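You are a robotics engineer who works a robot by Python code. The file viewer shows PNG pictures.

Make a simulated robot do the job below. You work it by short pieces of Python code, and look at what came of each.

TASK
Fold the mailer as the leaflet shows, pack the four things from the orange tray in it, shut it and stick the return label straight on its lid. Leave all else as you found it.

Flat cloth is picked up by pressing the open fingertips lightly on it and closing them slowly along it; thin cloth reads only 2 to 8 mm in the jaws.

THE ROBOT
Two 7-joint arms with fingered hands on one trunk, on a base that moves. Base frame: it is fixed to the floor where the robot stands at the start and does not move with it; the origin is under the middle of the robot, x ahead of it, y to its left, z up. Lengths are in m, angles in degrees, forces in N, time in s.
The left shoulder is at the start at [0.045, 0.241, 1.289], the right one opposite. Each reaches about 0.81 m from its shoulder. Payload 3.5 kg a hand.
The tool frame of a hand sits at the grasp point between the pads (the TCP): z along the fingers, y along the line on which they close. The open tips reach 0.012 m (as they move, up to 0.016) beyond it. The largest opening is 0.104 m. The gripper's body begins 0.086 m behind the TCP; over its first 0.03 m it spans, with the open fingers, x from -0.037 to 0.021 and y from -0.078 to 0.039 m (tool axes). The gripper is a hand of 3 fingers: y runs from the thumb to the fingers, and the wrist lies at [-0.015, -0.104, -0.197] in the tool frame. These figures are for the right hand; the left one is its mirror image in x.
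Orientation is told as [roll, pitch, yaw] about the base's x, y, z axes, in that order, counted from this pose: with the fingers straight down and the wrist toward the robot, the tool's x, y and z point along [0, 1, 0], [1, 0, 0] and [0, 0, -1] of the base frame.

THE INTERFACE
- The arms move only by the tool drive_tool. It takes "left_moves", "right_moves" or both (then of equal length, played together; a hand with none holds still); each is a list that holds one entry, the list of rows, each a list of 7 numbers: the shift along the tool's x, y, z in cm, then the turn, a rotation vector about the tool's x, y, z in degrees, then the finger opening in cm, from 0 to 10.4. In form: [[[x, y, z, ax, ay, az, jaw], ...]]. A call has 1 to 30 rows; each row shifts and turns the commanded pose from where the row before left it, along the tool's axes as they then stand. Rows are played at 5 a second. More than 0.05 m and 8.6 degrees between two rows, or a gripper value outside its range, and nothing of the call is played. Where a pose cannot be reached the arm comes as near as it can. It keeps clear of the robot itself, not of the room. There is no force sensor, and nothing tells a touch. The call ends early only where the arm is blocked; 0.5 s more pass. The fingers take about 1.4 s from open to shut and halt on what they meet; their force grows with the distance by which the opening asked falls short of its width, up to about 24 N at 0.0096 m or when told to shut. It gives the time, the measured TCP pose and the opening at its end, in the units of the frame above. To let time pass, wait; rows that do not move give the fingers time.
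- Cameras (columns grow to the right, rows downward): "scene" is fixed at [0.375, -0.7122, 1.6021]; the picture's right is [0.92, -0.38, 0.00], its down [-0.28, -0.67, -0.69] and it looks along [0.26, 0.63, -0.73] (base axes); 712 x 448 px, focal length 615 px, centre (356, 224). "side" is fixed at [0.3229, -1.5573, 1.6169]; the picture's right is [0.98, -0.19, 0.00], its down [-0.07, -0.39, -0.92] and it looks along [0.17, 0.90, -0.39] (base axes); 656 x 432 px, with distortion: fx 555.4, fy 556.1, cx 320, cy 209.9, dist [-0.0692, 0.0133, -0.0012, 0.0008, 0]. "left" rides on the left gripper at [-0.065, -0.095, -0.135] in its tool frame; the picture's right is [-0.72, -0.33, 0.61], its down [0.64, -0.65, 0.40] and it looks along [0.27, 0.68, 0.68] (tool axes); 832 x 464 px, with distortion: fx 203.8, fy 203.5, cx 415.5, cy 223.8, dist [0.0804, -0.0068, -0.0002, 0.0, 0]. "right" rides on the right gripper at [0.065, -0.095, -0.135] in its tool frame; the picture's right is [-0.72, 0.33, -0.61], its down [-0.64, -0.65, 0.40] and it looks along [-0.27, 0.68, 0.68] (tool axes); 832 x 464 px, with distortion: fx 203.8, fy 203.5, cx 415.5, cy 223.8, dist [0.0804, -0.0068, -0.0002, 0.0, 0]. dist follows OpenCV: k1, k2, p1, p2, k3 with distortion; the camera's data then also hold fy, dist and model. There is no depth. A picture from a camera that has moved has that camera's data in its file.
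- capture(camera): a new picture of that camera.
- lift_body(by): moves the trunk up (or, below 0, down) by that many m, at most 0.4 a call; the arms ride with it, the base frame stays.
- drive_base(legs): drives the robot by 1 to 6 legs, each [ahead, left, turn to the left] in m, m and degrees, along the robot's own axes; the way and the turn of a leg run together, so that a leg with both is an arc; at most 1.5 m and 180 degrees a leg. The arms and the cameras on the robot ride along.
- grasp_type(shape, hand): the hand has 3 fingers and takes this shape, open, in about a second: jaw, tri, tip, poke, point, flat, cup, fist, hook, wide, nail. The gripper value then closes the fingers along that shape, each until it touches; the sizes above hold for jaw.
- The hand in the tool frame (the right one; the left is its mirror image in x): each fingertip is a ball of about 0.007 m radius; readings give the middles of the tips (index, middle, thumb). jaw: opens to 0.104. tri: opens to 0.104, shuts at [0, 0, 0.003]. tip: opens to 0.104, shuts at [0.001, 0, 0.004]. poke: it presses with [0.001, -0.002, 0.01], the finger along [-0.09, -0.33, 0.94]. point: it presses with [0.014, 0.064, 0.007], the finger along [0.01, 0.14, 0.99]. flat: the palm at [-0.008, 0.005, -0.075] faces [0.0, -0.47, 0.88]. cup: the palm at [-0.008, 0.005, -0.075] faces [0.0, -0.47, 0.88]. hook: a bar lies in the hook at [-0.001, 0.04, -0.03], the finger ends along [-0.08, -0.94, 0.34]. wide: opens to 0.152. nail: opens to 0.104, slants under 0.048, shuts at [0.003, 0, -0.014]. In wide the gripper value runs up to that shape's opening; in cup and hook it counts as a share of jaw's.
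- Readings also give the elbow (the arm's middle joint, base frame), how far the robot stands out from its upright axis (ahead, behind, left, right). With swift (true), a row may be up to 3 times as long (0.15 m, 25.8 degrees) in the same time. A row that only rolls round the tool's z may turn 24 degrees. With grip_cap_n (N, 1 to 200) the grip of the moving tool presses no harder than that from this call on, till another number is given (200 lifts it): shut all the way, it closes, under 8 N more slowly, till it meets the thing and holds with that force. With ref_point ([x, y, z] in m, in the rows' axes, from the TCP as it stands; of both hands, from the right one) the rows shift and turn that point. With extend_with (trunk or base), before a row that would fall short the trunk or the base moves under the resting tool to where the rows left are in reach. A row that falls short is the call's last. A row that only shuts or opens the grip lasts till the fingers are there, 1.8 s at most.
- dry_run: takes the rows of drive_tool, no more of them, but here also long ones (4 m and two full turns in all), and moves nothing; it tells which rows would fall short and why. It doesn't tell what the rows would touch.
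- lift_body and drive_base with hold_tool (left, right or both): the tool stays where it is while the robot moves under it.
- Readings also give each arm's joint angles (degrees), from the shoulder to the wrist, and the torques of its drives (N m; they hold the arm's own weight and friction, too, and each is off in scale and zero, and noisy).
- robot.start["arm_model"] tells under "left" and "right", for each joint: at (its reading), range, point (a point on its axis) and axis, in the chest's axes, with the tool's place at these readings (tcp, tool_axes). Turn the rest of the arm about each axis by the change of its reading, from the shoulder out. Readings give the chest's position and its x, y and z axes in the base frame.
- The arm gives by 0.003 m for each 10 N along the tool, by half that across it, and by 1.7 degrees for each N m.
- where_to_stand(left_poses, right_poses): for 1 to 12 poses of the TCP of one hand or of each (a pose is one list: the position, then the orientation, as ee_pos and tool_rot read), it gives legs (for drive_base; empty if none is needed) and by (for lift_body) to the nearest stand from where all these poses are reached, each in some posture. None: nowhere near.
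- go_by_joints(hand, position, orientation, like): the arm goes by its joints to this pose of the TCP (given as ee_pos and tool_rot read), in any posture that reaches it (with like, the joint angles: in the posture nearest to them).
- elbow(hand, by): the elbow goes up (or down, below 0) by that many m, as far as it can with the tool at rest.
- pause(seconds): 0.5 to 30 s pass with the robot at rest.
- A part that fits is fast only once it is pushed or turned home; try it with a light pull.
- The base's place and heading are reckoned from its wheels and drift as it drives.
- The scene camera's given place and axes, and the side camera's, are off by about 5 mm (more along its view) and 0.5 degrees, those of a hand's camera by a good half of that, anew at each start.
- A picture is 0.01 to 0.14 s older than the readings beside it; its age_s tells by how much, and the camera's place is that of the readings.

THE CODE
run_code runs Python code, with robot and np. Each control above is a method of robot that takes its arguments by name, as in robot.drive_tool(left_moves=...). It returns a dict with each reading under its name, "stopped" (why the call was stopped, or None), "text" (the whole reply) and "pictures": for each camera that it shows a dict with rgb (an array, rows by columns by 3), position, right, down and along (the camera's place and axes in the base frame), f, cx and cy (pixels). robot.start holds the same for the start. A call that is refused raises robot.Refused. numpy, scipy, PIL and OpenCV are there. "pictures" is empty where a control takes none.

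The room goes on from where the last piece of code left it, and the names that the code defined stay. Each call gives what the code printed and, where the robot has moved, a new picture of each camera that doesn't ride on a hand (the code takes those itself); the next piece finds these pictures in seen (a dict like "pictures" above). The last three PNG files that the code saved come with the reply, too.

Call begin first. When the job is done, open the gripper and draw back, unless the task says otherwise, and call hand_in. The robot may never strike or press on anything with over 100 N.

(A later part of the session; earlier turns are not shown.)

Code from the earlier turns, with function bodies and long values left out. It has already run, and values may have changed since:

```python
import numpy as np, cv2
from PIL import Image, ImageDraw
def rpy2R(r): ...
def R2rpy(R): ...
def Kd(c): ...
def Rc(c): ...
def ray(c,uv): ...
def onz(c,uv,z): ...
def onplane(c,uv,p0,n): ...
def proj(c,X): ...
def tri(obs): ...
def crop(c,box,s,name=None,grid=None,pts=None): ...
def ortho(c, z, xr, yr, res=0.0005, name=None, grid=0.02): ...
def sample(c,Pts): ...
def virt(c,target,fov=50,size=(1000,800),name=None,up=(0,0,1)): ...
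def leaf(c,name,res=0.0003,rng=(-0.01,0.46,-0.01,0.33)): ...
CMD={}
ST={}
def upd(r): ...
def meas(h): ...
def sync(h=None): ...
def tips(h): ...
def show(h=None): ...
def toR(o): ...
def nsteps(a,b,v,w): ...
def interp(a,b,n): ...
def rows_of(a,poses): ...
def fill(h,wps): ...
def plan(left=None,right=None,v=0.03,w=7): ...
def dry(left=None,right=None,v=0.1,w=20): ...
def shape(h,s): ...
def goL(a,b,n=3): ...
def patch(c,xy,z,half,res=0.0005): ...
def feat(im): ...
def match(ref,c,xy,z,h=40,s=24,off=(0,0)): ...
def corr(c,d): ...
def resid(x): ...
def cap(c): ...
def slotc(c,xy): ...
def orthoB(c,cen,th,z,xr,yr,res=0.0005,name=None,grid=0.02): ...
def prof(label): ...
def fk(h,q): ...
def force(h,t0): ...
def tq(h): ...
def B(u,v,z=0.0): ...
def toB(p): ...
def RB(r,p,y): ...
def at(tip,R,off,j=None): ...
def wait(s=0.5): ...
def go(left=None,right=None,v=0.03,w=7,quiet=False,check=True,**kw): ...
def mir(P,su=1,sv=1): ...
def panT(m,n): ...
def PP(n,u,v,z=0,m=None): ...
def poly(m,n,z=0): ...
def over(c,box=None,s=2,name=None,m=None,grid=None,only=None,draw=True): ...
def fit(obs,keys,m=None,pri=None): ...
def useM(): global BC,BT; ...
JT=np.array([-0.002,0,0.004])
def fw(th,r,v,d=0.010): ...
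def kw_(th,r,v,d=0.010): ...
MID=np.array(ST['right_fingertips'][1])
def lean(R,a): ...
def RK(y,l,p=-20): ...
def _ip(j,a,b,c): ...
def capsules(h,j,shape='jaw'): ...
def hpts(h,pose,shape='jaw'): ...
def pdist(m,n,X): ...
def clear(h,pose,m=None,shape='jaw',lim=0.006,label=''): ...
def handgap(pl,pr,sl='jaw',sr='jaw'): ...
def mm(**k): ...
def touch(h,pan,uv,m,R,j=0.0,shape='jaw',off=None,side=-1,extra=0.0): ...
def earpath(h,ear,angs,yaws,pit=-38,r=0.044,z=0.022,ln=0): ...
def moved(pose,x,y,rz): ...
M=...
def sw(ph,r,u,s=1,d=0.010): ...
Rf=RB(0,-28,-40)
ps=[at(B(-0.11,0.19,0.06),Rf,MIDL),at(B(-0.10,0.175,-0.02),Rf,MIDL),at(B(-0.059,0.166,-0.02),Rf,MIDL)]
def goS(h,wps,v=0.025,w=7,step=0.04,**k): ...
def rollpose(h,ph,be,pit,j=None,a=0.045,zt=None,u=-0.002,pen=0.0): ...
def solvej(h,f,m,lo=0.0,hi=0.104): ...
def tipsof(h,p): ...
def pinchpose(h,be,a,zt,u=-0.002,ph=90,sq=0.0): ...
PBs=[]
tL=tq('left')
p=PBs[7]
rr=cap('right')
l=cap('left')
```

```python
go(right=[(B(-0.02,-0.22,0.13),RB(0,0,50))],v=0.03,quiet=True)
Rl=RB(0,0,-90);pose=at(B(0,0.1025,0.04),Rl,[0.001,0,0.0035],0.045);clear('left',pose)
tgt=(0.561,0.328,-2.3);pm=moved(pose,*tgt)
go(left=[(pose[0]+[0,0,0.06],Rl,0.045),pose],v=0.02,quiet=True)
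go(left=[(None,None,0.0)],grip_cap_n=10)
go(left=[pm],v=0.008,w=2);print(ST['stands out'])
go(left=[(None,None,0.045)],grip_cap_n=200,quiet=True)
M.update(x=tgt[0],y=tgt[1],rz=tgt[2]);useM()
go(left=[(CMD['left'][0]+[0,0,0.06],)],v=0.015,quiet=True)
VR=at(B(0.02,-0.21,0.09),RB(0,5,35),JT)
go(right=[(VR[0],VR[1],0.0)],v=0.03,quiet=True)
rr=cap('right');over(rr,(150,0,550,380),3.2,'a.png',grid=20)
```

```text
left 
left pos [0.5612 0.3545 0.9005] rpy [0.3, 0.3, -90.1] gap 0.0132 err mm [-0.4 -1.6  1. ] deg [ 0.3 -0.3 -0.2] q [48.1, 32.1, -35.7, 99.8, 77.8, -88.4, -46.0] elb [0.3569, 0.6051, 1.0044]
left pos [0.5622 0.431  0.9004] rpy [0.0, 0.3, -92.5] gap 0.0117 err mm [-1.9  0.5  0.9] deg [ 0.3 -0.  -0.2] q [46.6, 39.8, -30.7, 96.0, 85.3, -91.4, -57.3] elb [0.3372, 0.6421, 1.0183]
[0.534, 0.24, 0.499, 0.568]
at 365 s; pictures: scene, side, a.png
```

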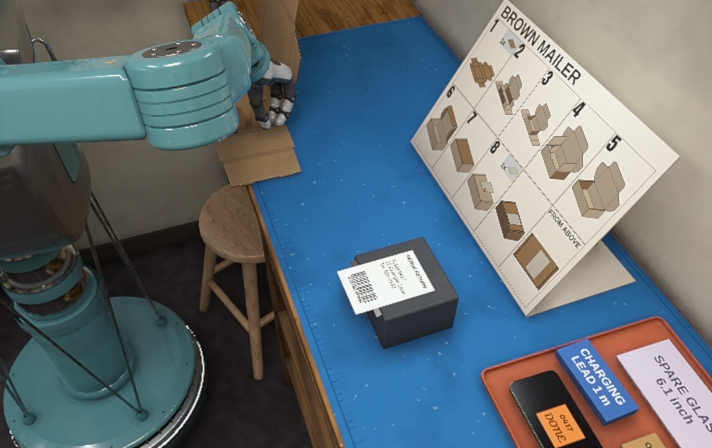

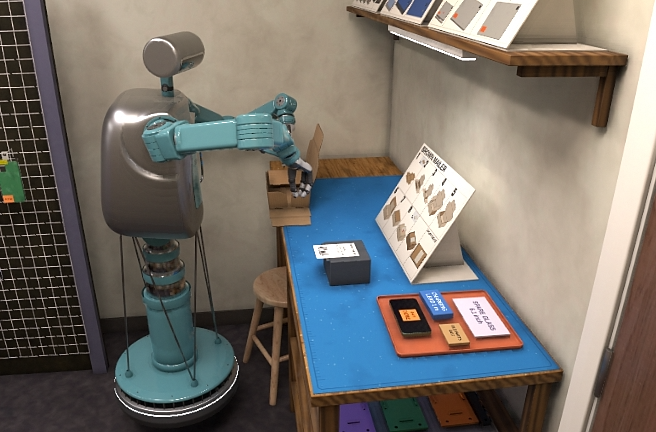

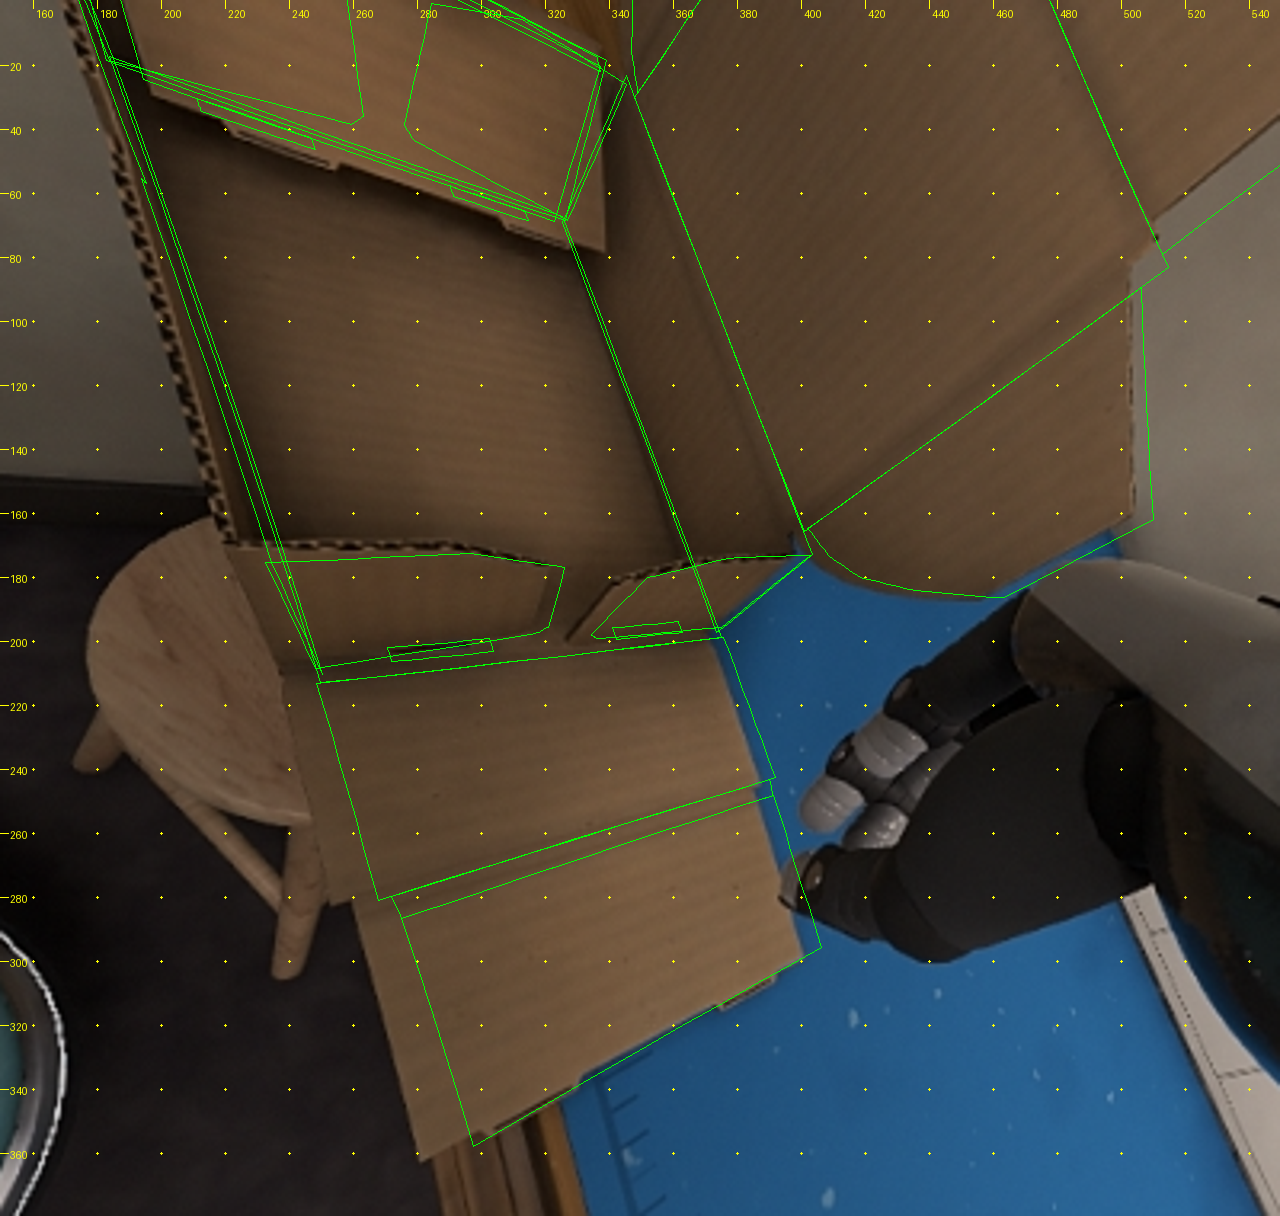

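```python
M=fit([(rr,('IR',.063,-.25),(400.5,298)),(rr,('IR',-.063,-.25),(281,362)),(rr,('SR',-.07,-.177),(252,282)),(rr,('SR',.07,-.177),(386,243)),(rr,('SR',-.07,-.109),(236,209)),(rr,('F',-.137,-.106),(221,169)),(rr,('K',.137,-.106),(399,171)),(rr,('lid',.271,-.096),(511,74)),(rr,('wR',.244,-.156),(504,161)),(rr,('eFR',-.119,-.17),(321,176)),(rr,('eKR',.119,-.17),(341,181))],['x','y','rz','F','K','lid','eFR','eKR']);useM()
go(left=[(B(-0.01,0.17,0.13),RB(0,-10,-70))],v=0.03,quiet=True)
go(right=[(B(-0.02,-0.08,0.12),RB(0,-10,65))],v=0.03,quiet=True)
r2=cap('right');l=cap('left');M.update(SL=85,pL=70,IL=80)
over(r2,(250,50,550,300),4.5,'a.png',grid=20,only=['base','SL','pL','IL','F']);over(l,(300,100,600,350),4.5,'b.png',grid=20,only=['base','SL','pL','IL','F'])
```

```text
{'x': 0.5562, 'y': 0.3307, 'rz': -3.7, 'F': 84.8, 'K': 83.9, 'lid': -8.5, 'eFR': 90.8, 'eKR': 86.0} res [-1.2  0.4 -0.1 -0.6  1.  -1.6  0.1  0.6  0.1  1.   0.2  0.2 -1.9  1.3 -2.7  1.1 -0.9 -0.6 -2.2  0.3  1.1 -0.3]
at 369 s; pictures: scene, side, a.png, b.png
```

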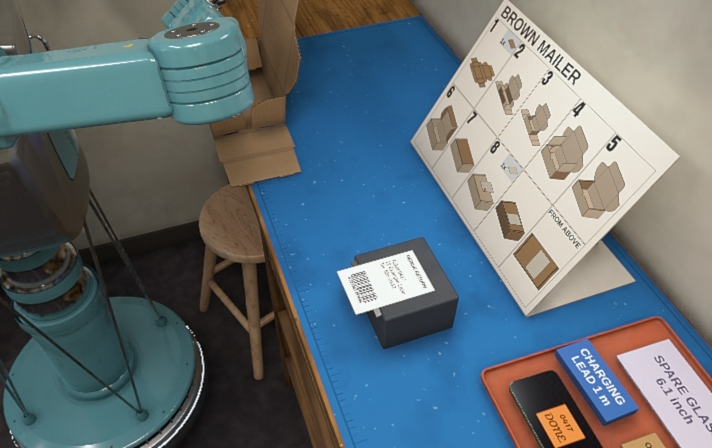

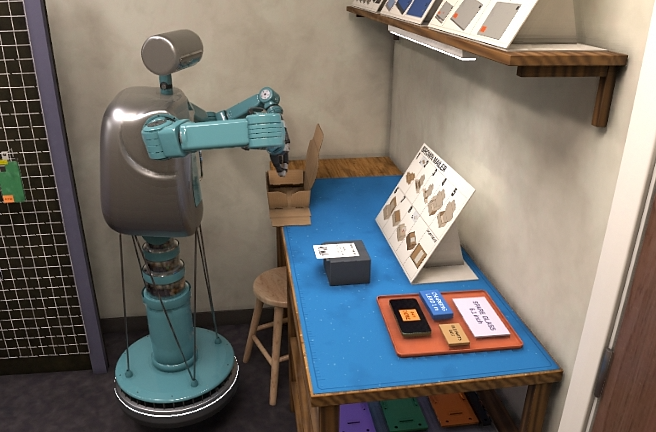

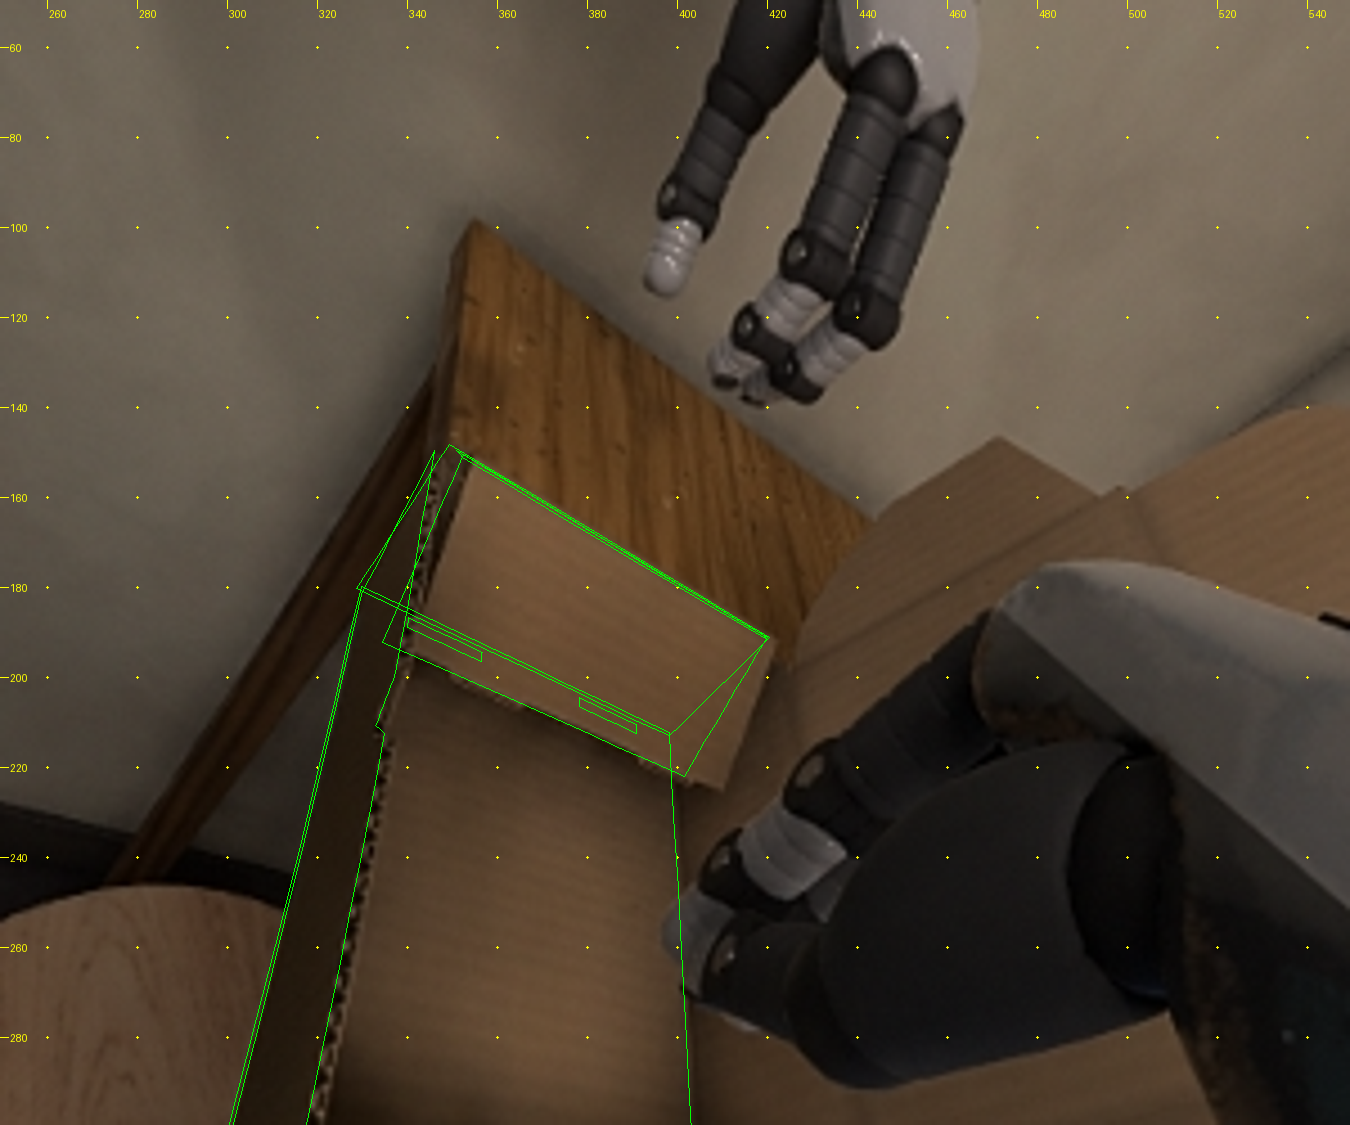

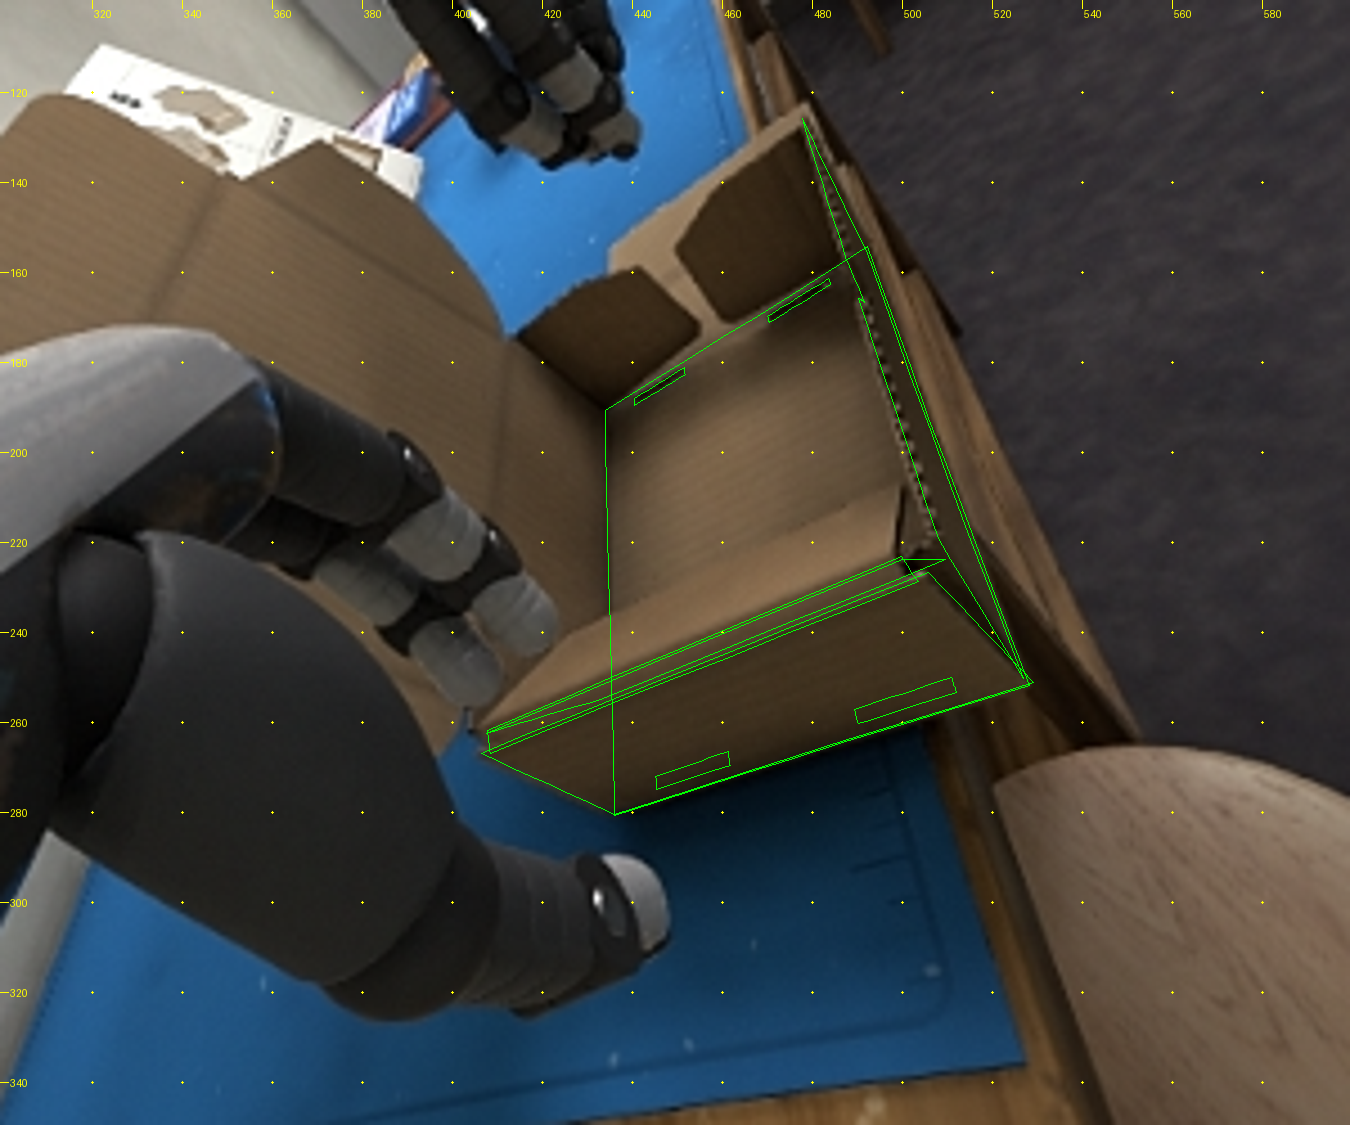

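```python
M.update(SL=86,pL=65,IL=75)
RHR=lean(RB(0,0,88),-8)
go(right=[(B(0.005,-0.04,0.11),RHR,0.03),(B(0.005,-0.04,0.024),)],v=0.025,quiet=True);tR=tq('right')
go(right=[(B(0.005,-0.04,0.003),)],v=0.006);print(force('right',tR))
PBs=[pinchpose('left',be,a,zt)[0] for be,a,zt in [(122,.045,.033),(140,.046,.029),(155,.046,.026),(168,.046,.024),(180,.047,.021)]]
p0=(PBs[0][0]+[0,0.004,0],PBs[0][1],0.062);clear('left',p0,lim=0.01);clear('left',(p0[0]+[0,0.01,0.06],p0[1],0.062),lim=0.01)
goS('left',[(p0[0]+[0,0.01,0.06],p0[1],0.062),p0],v=0.02);tL=tq('left')
go(left=PBs[:4],v=0.004,w=3);print(toB(tips('left')),force('left',tL))
p=PBs[4];go(left=[(p[0],p[1],0.011)],v=0.001,w=1);print(toB(tips('left')),force('left',tL))
go(left=[(None,None,0.004)]);print(toB(tips('left')),force('left',tL))
a=cap('right')
go(left=[(None,None,0.05)],quiet=True);wait(0.5)
go(left=[(CMD['left'][0]+[0,0,0.075],)],v=0.015,quiet=True)
b=cap('right');M.update(SL=90,pL=90,IL=90)
Image.fromarray(np.hstack([np.array(crop(c,(380,80,540,240),5)) for c in(a,b)])).save('a.png')
```

```text
right pos [0.556  0.2906 0.8687] rpy [-7.9, -0.3, 84.6] gap 0.0305 err mm [-2.6  0.1  9.7] deg [0.  0.1 0.3] q [99.7, 11.6, -116.5, 93.8, 79.3, -26.4, 2.9] elb [0.4701, -0.0536, 1.1864]
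[-0.4156  1.0705 13.7596]
 left SL:thb2 +9
 left 
[0.533, 0.24, 0.491, 0.344] [0.3132, 0.6387, 0.9916]
left pos [0.5586 0.4316 0.8845] rpy [0.1, -2.4, -93.7] gap 0.0278 err mm [-1.2 -0.1  1.2] deg [ 0.3 -0.1  0. ] q [43.3, 39.2, -28.2, 94.3, 86.0, -91.0, -62.0] elb [0.3285, 0.6403, 1.0076]
[[-0.0107  0.0827  0.0256]
 [ 0.007   0.0817  0.0261]
 [-0.0048  0.1181  0.0256]] [-0.2176 -1.9691 -0.5462]
left pos [0.5595 0.4354 0.8842] rpy [0.2, -0.1, -94.1] gap 0.0161 err mm [-0.6 -0.8  4.7] deg [-0.1 -0.2 -0.4] q [44.1, 39.3, -29.2, 94.7, 84.5, -91.6, -61.4] elb [0.3279, 0.6431, 1.0093]
[[-0.01    0.0926  0.0243]
 [ 0.0072  0.0919  0.0253]
 [-0.0045  0.1169  0.0278]] [-2.4351 -4.2428  6.0097]
left pos [0.5603 0.4361 0.8824] rpy [0.4, 0.1, -93.9] gap 0.0132 err mm [ 0.2 -0.1  2.9] deg [ 0.1 -0.4 -0.2] q [44.0, 39.4, -29.2, 94.6, 84.3, -91.6, -61.4] elb [0.3288, 0.6411, 1.0098]
[[-0.0095  0.0956  0.0247]
 [ 0.0083  0.0959  0.0249]
 [-0.0036  0.1143  0.025 ]] [-0.9962 -0.3185  2.8338]
at 386 s; pictures: scene, side, a.png
```

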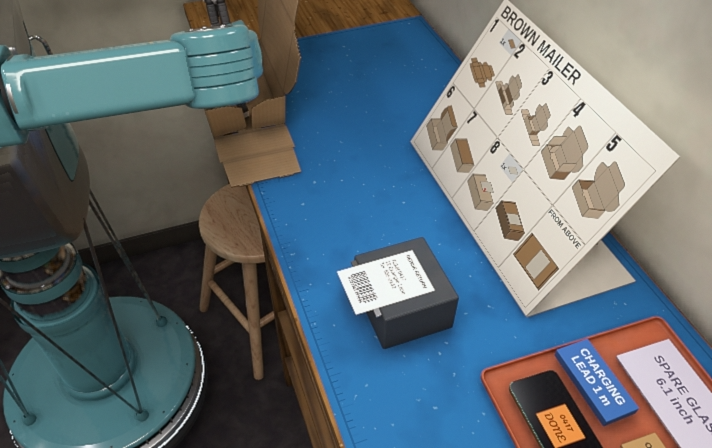

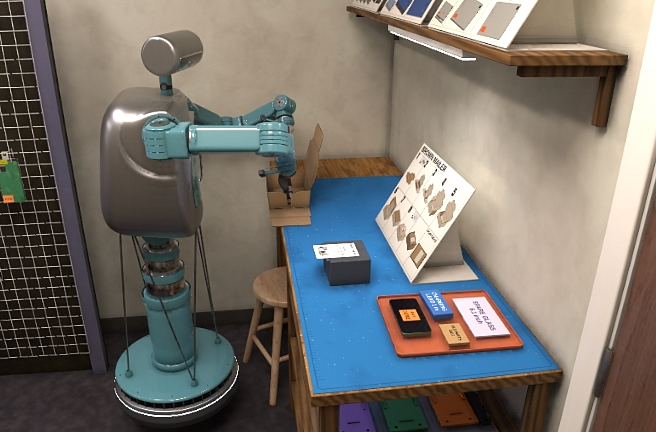

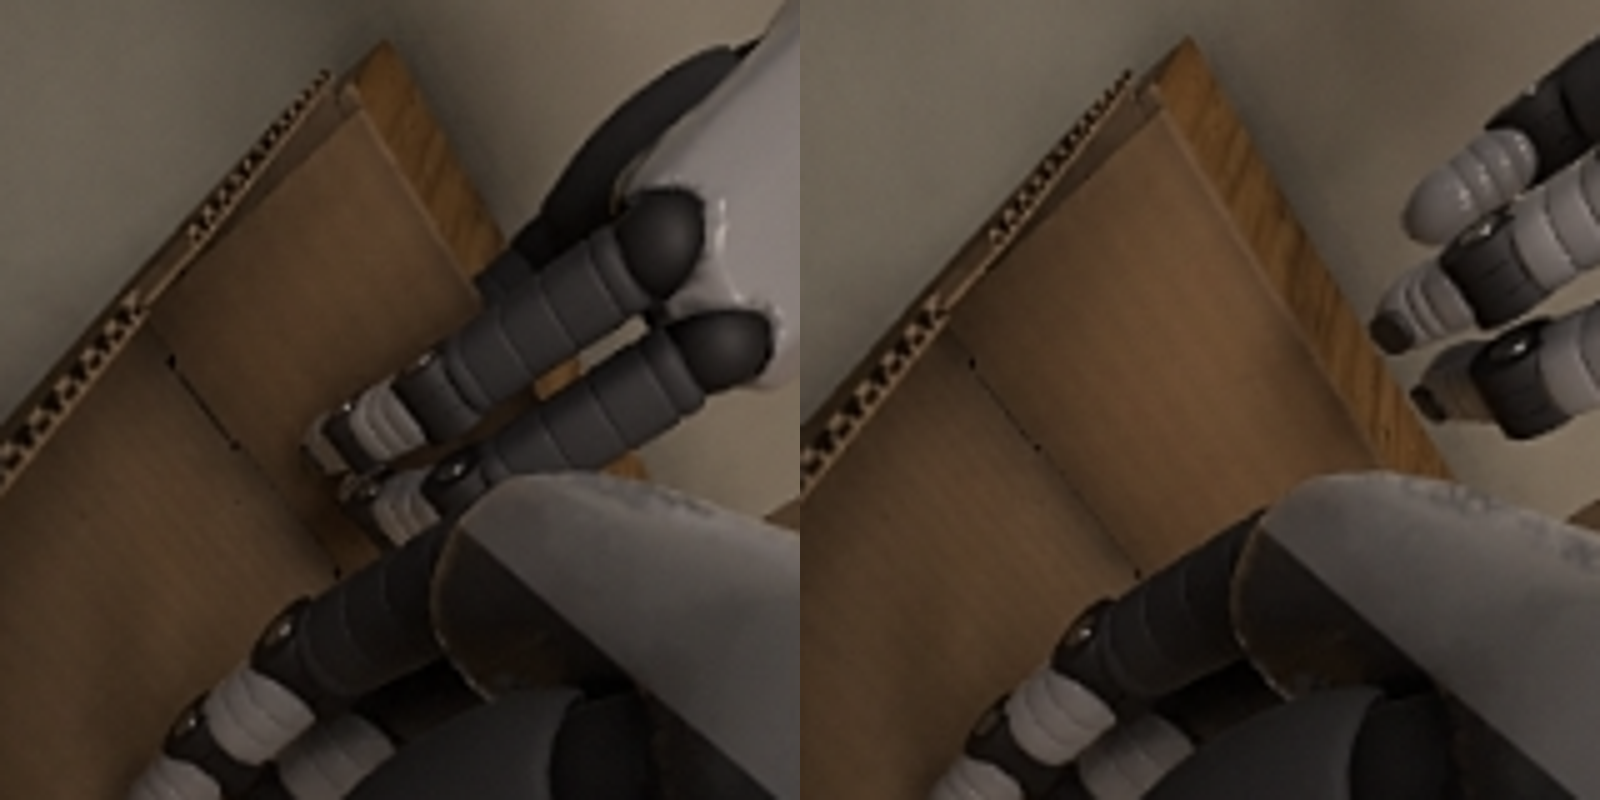

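```python
go(right=[(B(0.005,-0.04,0.024),)],v=0.008,quiet=True)
go(right=[(B(-0.01,-0.04,0.11),),at(B(-0.06,-0.24,0.12),RB(0,-15,50),JT)],v=0.03)
RHL=lean(RB(0,0,-88),-8);holdL=(B(0.005,0.025,0.009),RHL,0.07);clear('left',holdL)
go(left=[(B(0.0,0.04,0.11),RHL,0.07),(B(0.005,0.025,0.024),)],v=0.025,quiet=True);tL=tq('left')
go(left=[(B(0.005,0.025,0.003),)],v=0.006);print(force('left',tL))
shape('right','flat');MID=np.array([-0.011,0.105,-0.018])
Rf=RB(0,-28,40)
ps=[at(B(-0.11,-0.19,0.06),Rf,MID),at(B(-0.10,-0.175,-0.02),Rf,MID),at(B(-0.057,-0.166,-0.02),Rf,MID)]
for p in ps: clear('right',p,shape='flat')
for ph,u,y in [(0,-0.057,40),(18,-0.055,40),(35,-0.04,45),(55,-0.025,55),(75,-0.02,65),(90,-0.02,70)]:
    m=mm(SR=ph);p=touch('right','SR',(u,-0.166),m,RB(0,-28,y),None,'flat',MID);ps.append(p);clear('right',p,m,'flat',label=ph)
dry(right=ps);print(B(-0.057,-0.166),0.516+0.041*(B(-0.057,-0.166)[1]-0.32))
l=cap('left');over(l,(300,50,650,350),4,'a.png',grid=20)
```

```text
NOT RUN (chunk 0 of 10 rows): right hand would fall short: row 10 (row 10: joint 4 at its end (1 is at the shoulder); short by 0.027 m and 5.0 degrees; the last pose is in reach with the trunk moved by 0.05 m; with extend_with the robot looks for a place from which the rows are in reach)
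right fingertips at the last pose, as now bent (base frame): [[0.488, 0.115, 0.984], [0.5, 0.103, 0.983], [0.462, 0.079, 0.973]]
Traceback (most recent call last):
  File "code64", line 3, in <module>
    go(right=[(B(-0.01,-0.04,0.11),),at(B(-0.06,-0.24,0.12),RB(0,-15,50),JT)],v=0.03)
    ~~^^^^^^^^^^^^^^^^^^^^^^^^^^^^^^^^^^^^^^^^^^^^^^^^^^^^^^^^^^^^^^^^^^^^^^^^^^^^^^^
RuntimeError: reach
at 387 s; pictures: scene, side
```

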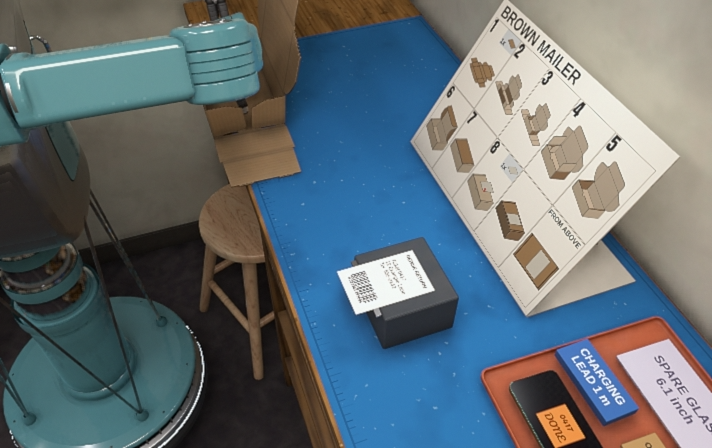

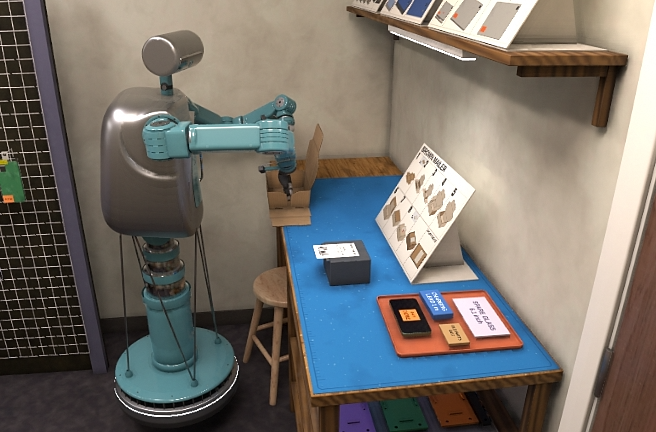

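```python
go(right=[(B(-0.01,-0.04,0.11),),at(B(-0.02,-0.22,0.10),RB(0,-15,55),JT)],v=0.03)
r=upd(robot.lift_body(by=0.08,hold_tool='both'));print(r['stopped'],ST['chest position'],ST['stands out']);sync()
RHL=lean(RB(0,0,-88),-8);holdL=(B(0.005,0.025,0.009),RHL,0.07);clear('left',holdL)
go(left=[(B(0.0,0.04,0.11),RHL,0.07),(B(0.005,0.025,0.024),)],v=0.025,quiet=True);tL=tq('left')
go(left=[(B(0.005,0.025,0.003),)],v=0.006);print(force('left',tL))
shape('right','flat');MID=np.array([-0.011,0.105,-0.018])
Rf=RB(0,-28,42)
ps=[at(B(-0.10,-0.19,0.04),Rf,MID),at(B(-0.10,-0.175,-0.02),Rf,MID),at(B(-0.057,-0.166,-0.02),Rf,MID)]
for p in ps: clear('right',p,shape='flat')
for ph,u,y in [(0,-0.057,42),(18,-0.055,42),(35,-0.04,45),(55,-0.025,55),(75,-0.02,65),(90,-0.02,70)]:
    m=mm(SR=ph);p=touch('right','SR',(u,-0.166),m,RB(0,-28,y),None,'flat',MID);ps.append(p);clear('right',p,m,'flat',label=ph)
dry(right=ps);print(B(-0.057,-0.166),0.516+0.041*(B(-0.057,-0.166)[1]-0.32))
l=cap('left');over(l,(300,50,650,350),4,'a.png',grid=20)
```

```text
right pos [0.5168 0.1112 0.9628] rpy [0.0, -14.6, 51.6] gap 0.0299 err mm [-2.9 -1.7  2.9] deg [-0.3  0.2  0.3] q [101.6, 61.3, -108.8, 135.9, 44.7, -33.7, 45.6] elb [0.3399, -0.2713, 1.1895]
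None [0.1295, 0.2194, 1.2704] [0.533, 0.24, 0.488, 0.544]
 left base:idx2 -2,thb2 -1,mid2 +0; TABLE:idx2 +1
left pos [0.5639 0.355  0.8667] rpy [8.4, -0.8, -91.9] gap 0.0705 err mm [ 1.1 -0.4  7.7] deg [-0.5 -0.4 -0.2] q [35.6, 29.3, -37.6, 88.7, 70.5, -72.8, -65.7] elb [0.3063, 0.593, 1.0477]
[-3.7025  1.6798 15.4788]
 right 
 right 
 right 
0 right SR:mid1 +0,mid2 +1; pR:mid1 +1,mid2 +2; IR:mid1 +2,mid2 +4
18 right SR:mid2 +0,mid1 +0,idx2 +3; pR:mid1 +0,mid2 +1; IR:mid1 +2,mid2 +4
35 right SR:idx2 +0,mid2 +2,idx1 +4; pR:mid2 +6
55 right SR:idx2 +0,mid2 +1
75 right SR:mid2 +0,idx2 +2
90 right eFR:mid2 +4; SR:mid2 +0,idx2 +3
every row is in reach
right fingertips at the last pose, as now bent (base frame): [[0.504, 0.212, 0.911], [0.528, 0.211, 0.906], [0.455, 0.183, 0.914]]
[0.4885 0.1688 0.856 ] 0.5098004508621311
at 395 s; pictures: scene, side, a.png
```

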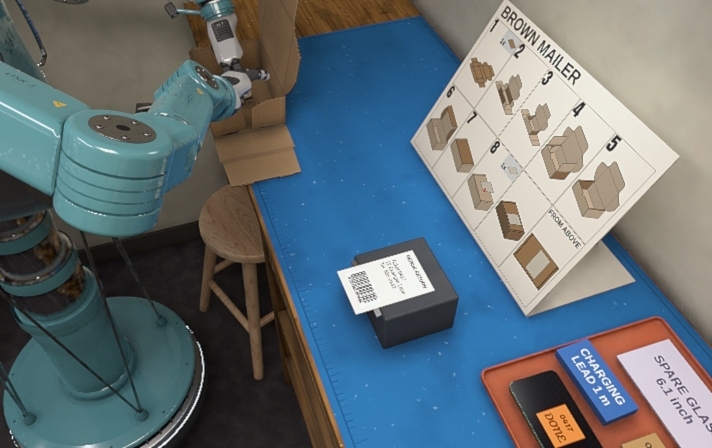

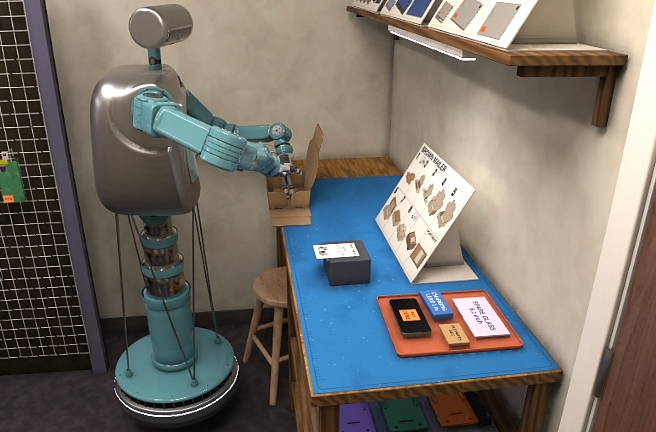

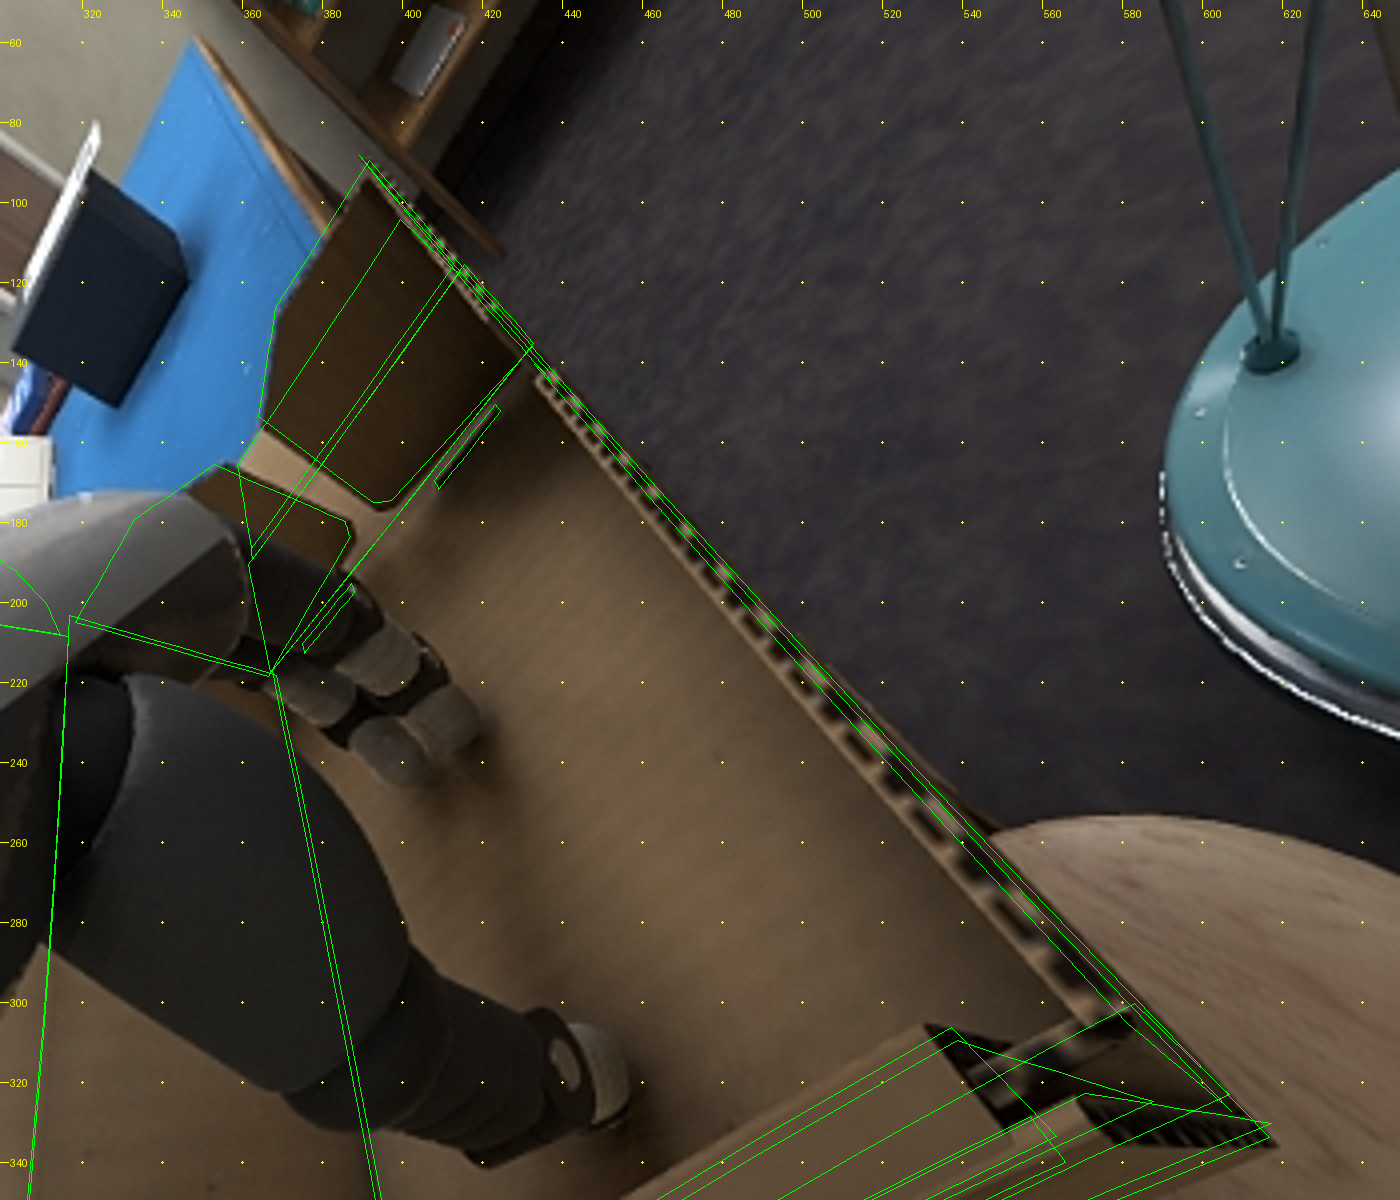

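```python
go(right=[at(B(-0.06,-0.19,0.10),Rf,MID)]+ps[:2],v=0.025);print(toB(tips('right')))
go(right=ps[2:3],v=0.01,quiet=True)
go(right=ps[3:],v=0.006);print(toB(tips('right')))
M['SR']=88;over(cap('left'),(250,0,650,350),3,'a.png',grid=50)
go(right=[ps[-2],ps[-3],ps[-4],at(B(-0.10,-0.18,0.03),Rf,MID)],v=0.012,quiet=True)
go(right=[at(B(-0.09,-0.22,0.07),RB(0,-28,60),MID)],v=0.02)
shape('right','jaw');go(right=[(None,None,0.02)],quiet=True)
M['SR']=53;over(cap('left'),(250,0,650,350),3,'b.png',grid=50)
holdL=(B(0.005,0.04,0.009),RHL,0.03);clear('left',holdL,lim=0.012)
PA=[]
for ph,be,pit,j in [(45,0,-60,0.02),(60,5,-60,0.02),(74,12,-60,0.03),(88,22,-60,0.045),(90,40,-57,0.055)]:
    f,m=rollpose('right',ph,be,pit);p=f(j);PA.append(p);print(handgap(holdL,p),end='');clear('right',p,m,label=(ph,be),lim=0.008)
PBs=[pinchpose('right',be,a,zt)[0] for be,a,zt in [(60,.045,.046),(80,.045,.042),(100,.045,.038),(120,.045,.033),(140,.046,.029),(155,.046,.026),(168,.046,.024),(180,.047,.021)]]
app=[at(B(-0.11,-0.25,0.08),RB(0,-45,70),JT),at(B(-0.01,-0.255,0.07),RB(0,-55,88),JT),PA[0]]
for p in app: clear('right',p,lim=0.01);print(p[0]+p[1]@[-0.015,-0.104,-0.197])
dry(right=app+PA+PBs)
```

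```text
right pos [0.3731 0.1198 0.7703] rpy [0.0, -28.4, 38.2] gap 0.0 err mm [ 1.   0.8 -0.5] deg [ 0.2 -0.3 -0.1] q [19.0, 49.4, -91.5, 108.8, -71.0, -40.3, 107.8] elb [0.2053, -0.2319, 1.0558]
[[-0.1227 -0.1656 -0.0187]
 [-0.1    -0.1743 -0.0181]
 [-0.1757 -0.1742 -0.0179]]
right pos [0.4829 0.1402 0.8474] rpy [-0.1, -28.5, 65.8] gap 0.0 err mm [-1.7 -1.3  0.6] deg [ 0.4 -0.3 -0.5] q [39.8, 50.9, -80.5, 103.7, -56.7, 6.3, 101.0] elb [0.2749, -0.2376, 1.0977]
[[-0.0465 -0.1243  0.0533]
 [-0.0212 -0.1202  0.0552]
 [-0.0891 -0.1553  0.0592]]
right pos [0.3949 0.0519 0.8608] rpy [-0.2, -28.3, 56.3] gap 0.0 err mm [-1.3 -1.2 -0. ] deg [ 0.2 -0.3 -0.1] q [34.8, 72.5, -91.8, 121.2, -98.1, -15.0, 139.8] elb [0.2067, -0.2998, 1.1663]
 left base:idx2 -3,thb2 +0,mid2 +0; IL:thb0 +11; TABLE:idx2 +0
('mid0', 'mid2', 190)(45, 0) right IR:mid1 +0,mid2 +3
('mid0', 'mid2', 166)(60, 5) right IR:mid1 +0,mid2 +1,idx2 +6
('mid0', 'mid2', 134)(74, 12) right IR:mid1 +0,idx2 +1,mid2 +1
('mid0', 'mid2', 98)(88, 22) right IR:idx2 +0,mid2 +0,mid1 +6
('mid0', 'mid2', 79)(90, 40) right SR:thb2 +6; IR:mid2 +0,idx2 +0
 right 
[ 0.3553 -0.1143  1.0046]
 right 
[ 0.5202 -0.1476  0.9561]
 right 
[ 0.5384 -0.1119  0.9211]
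right hand would fall short: row 2, 3, 4, 5, 6, 7, 8, 9, 10, 11, 12, 13, 14, 15, 16, 17 (row 2: joint 3, 7 at its end (1 is at the shoulder); short by 0.035 m and 7.0 degrees; another posture of the arm reaches the last pose; with extend_with the robot looks for a place from which the rows are in reach)
right fingertips at the last pose, as now bent (base frame): [[0.541, 0.242, 0.877], [0.558, 0.241, 0.877], [0.545, 0.207, 0.878]]
at 413 s; pictures: scene, side, a.png, b.png
```

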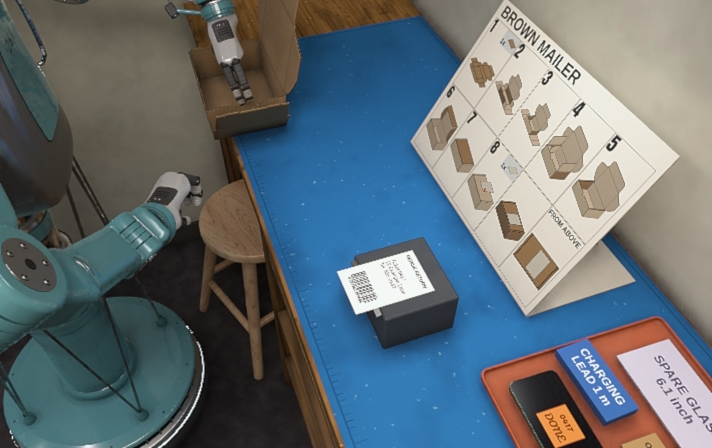

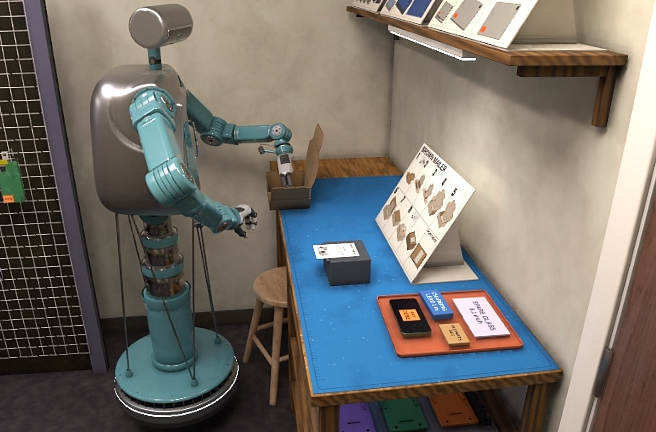

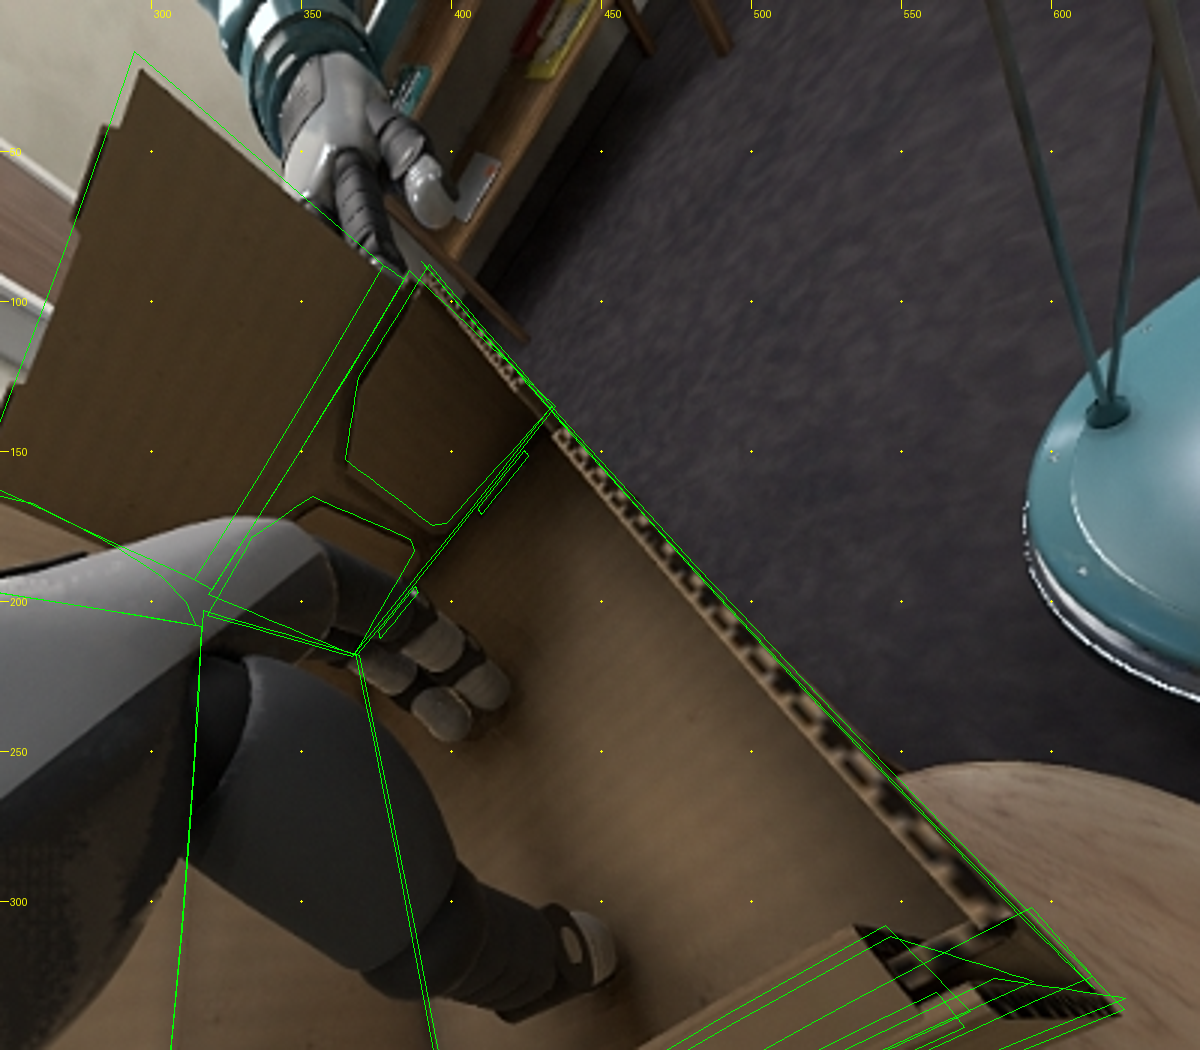

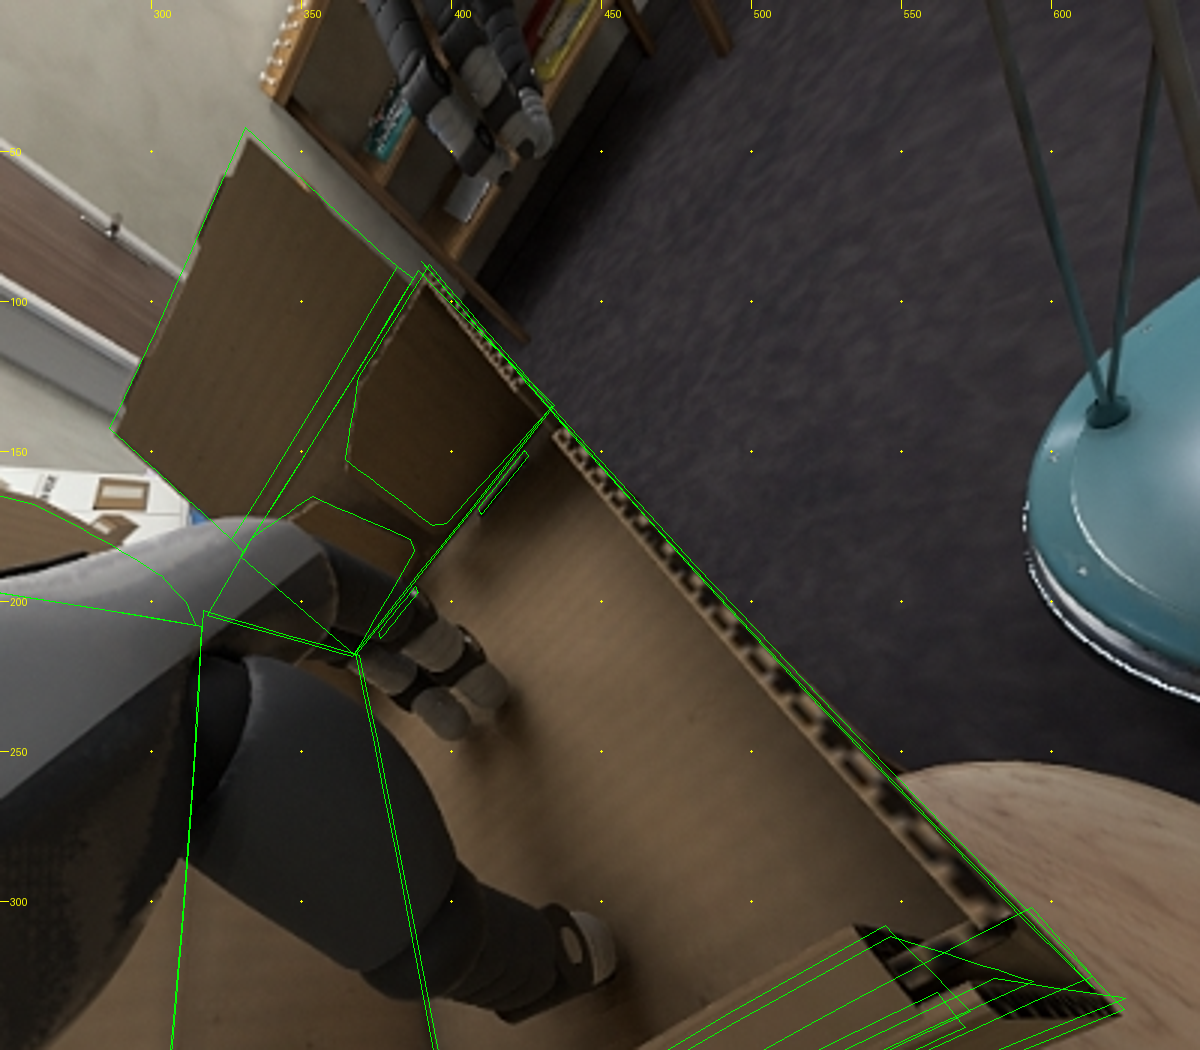

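```python
un=[([0.43,0.02,0.90],RB(0,-15,45)),([0.47,0.0,0.94],RB(0,10,40)),([0.53,0.03,0.97],RB(0,5,65))]
app=[at(B(-0.02,-0.275,0.09),RB(0,-25,85),JT),at(B(-0.005,-0.255,0.07),RB(0,-55,88),JT),PA[0]]
for p in un+app: clear('right',p,lim=0.015)
dry(right=un+app+PA+PBs)
```

```text
right 
 right 
 right 
 right 
 right 
 right 
every row is in reach
right fingertips at the last pose, as now bent (base frame): [[0.541, 0.242, 0.877], [0.558, 0.241, 0.877], [0.545, 0.207, 0.878]]
at 413 s; pictures: scene, side
```

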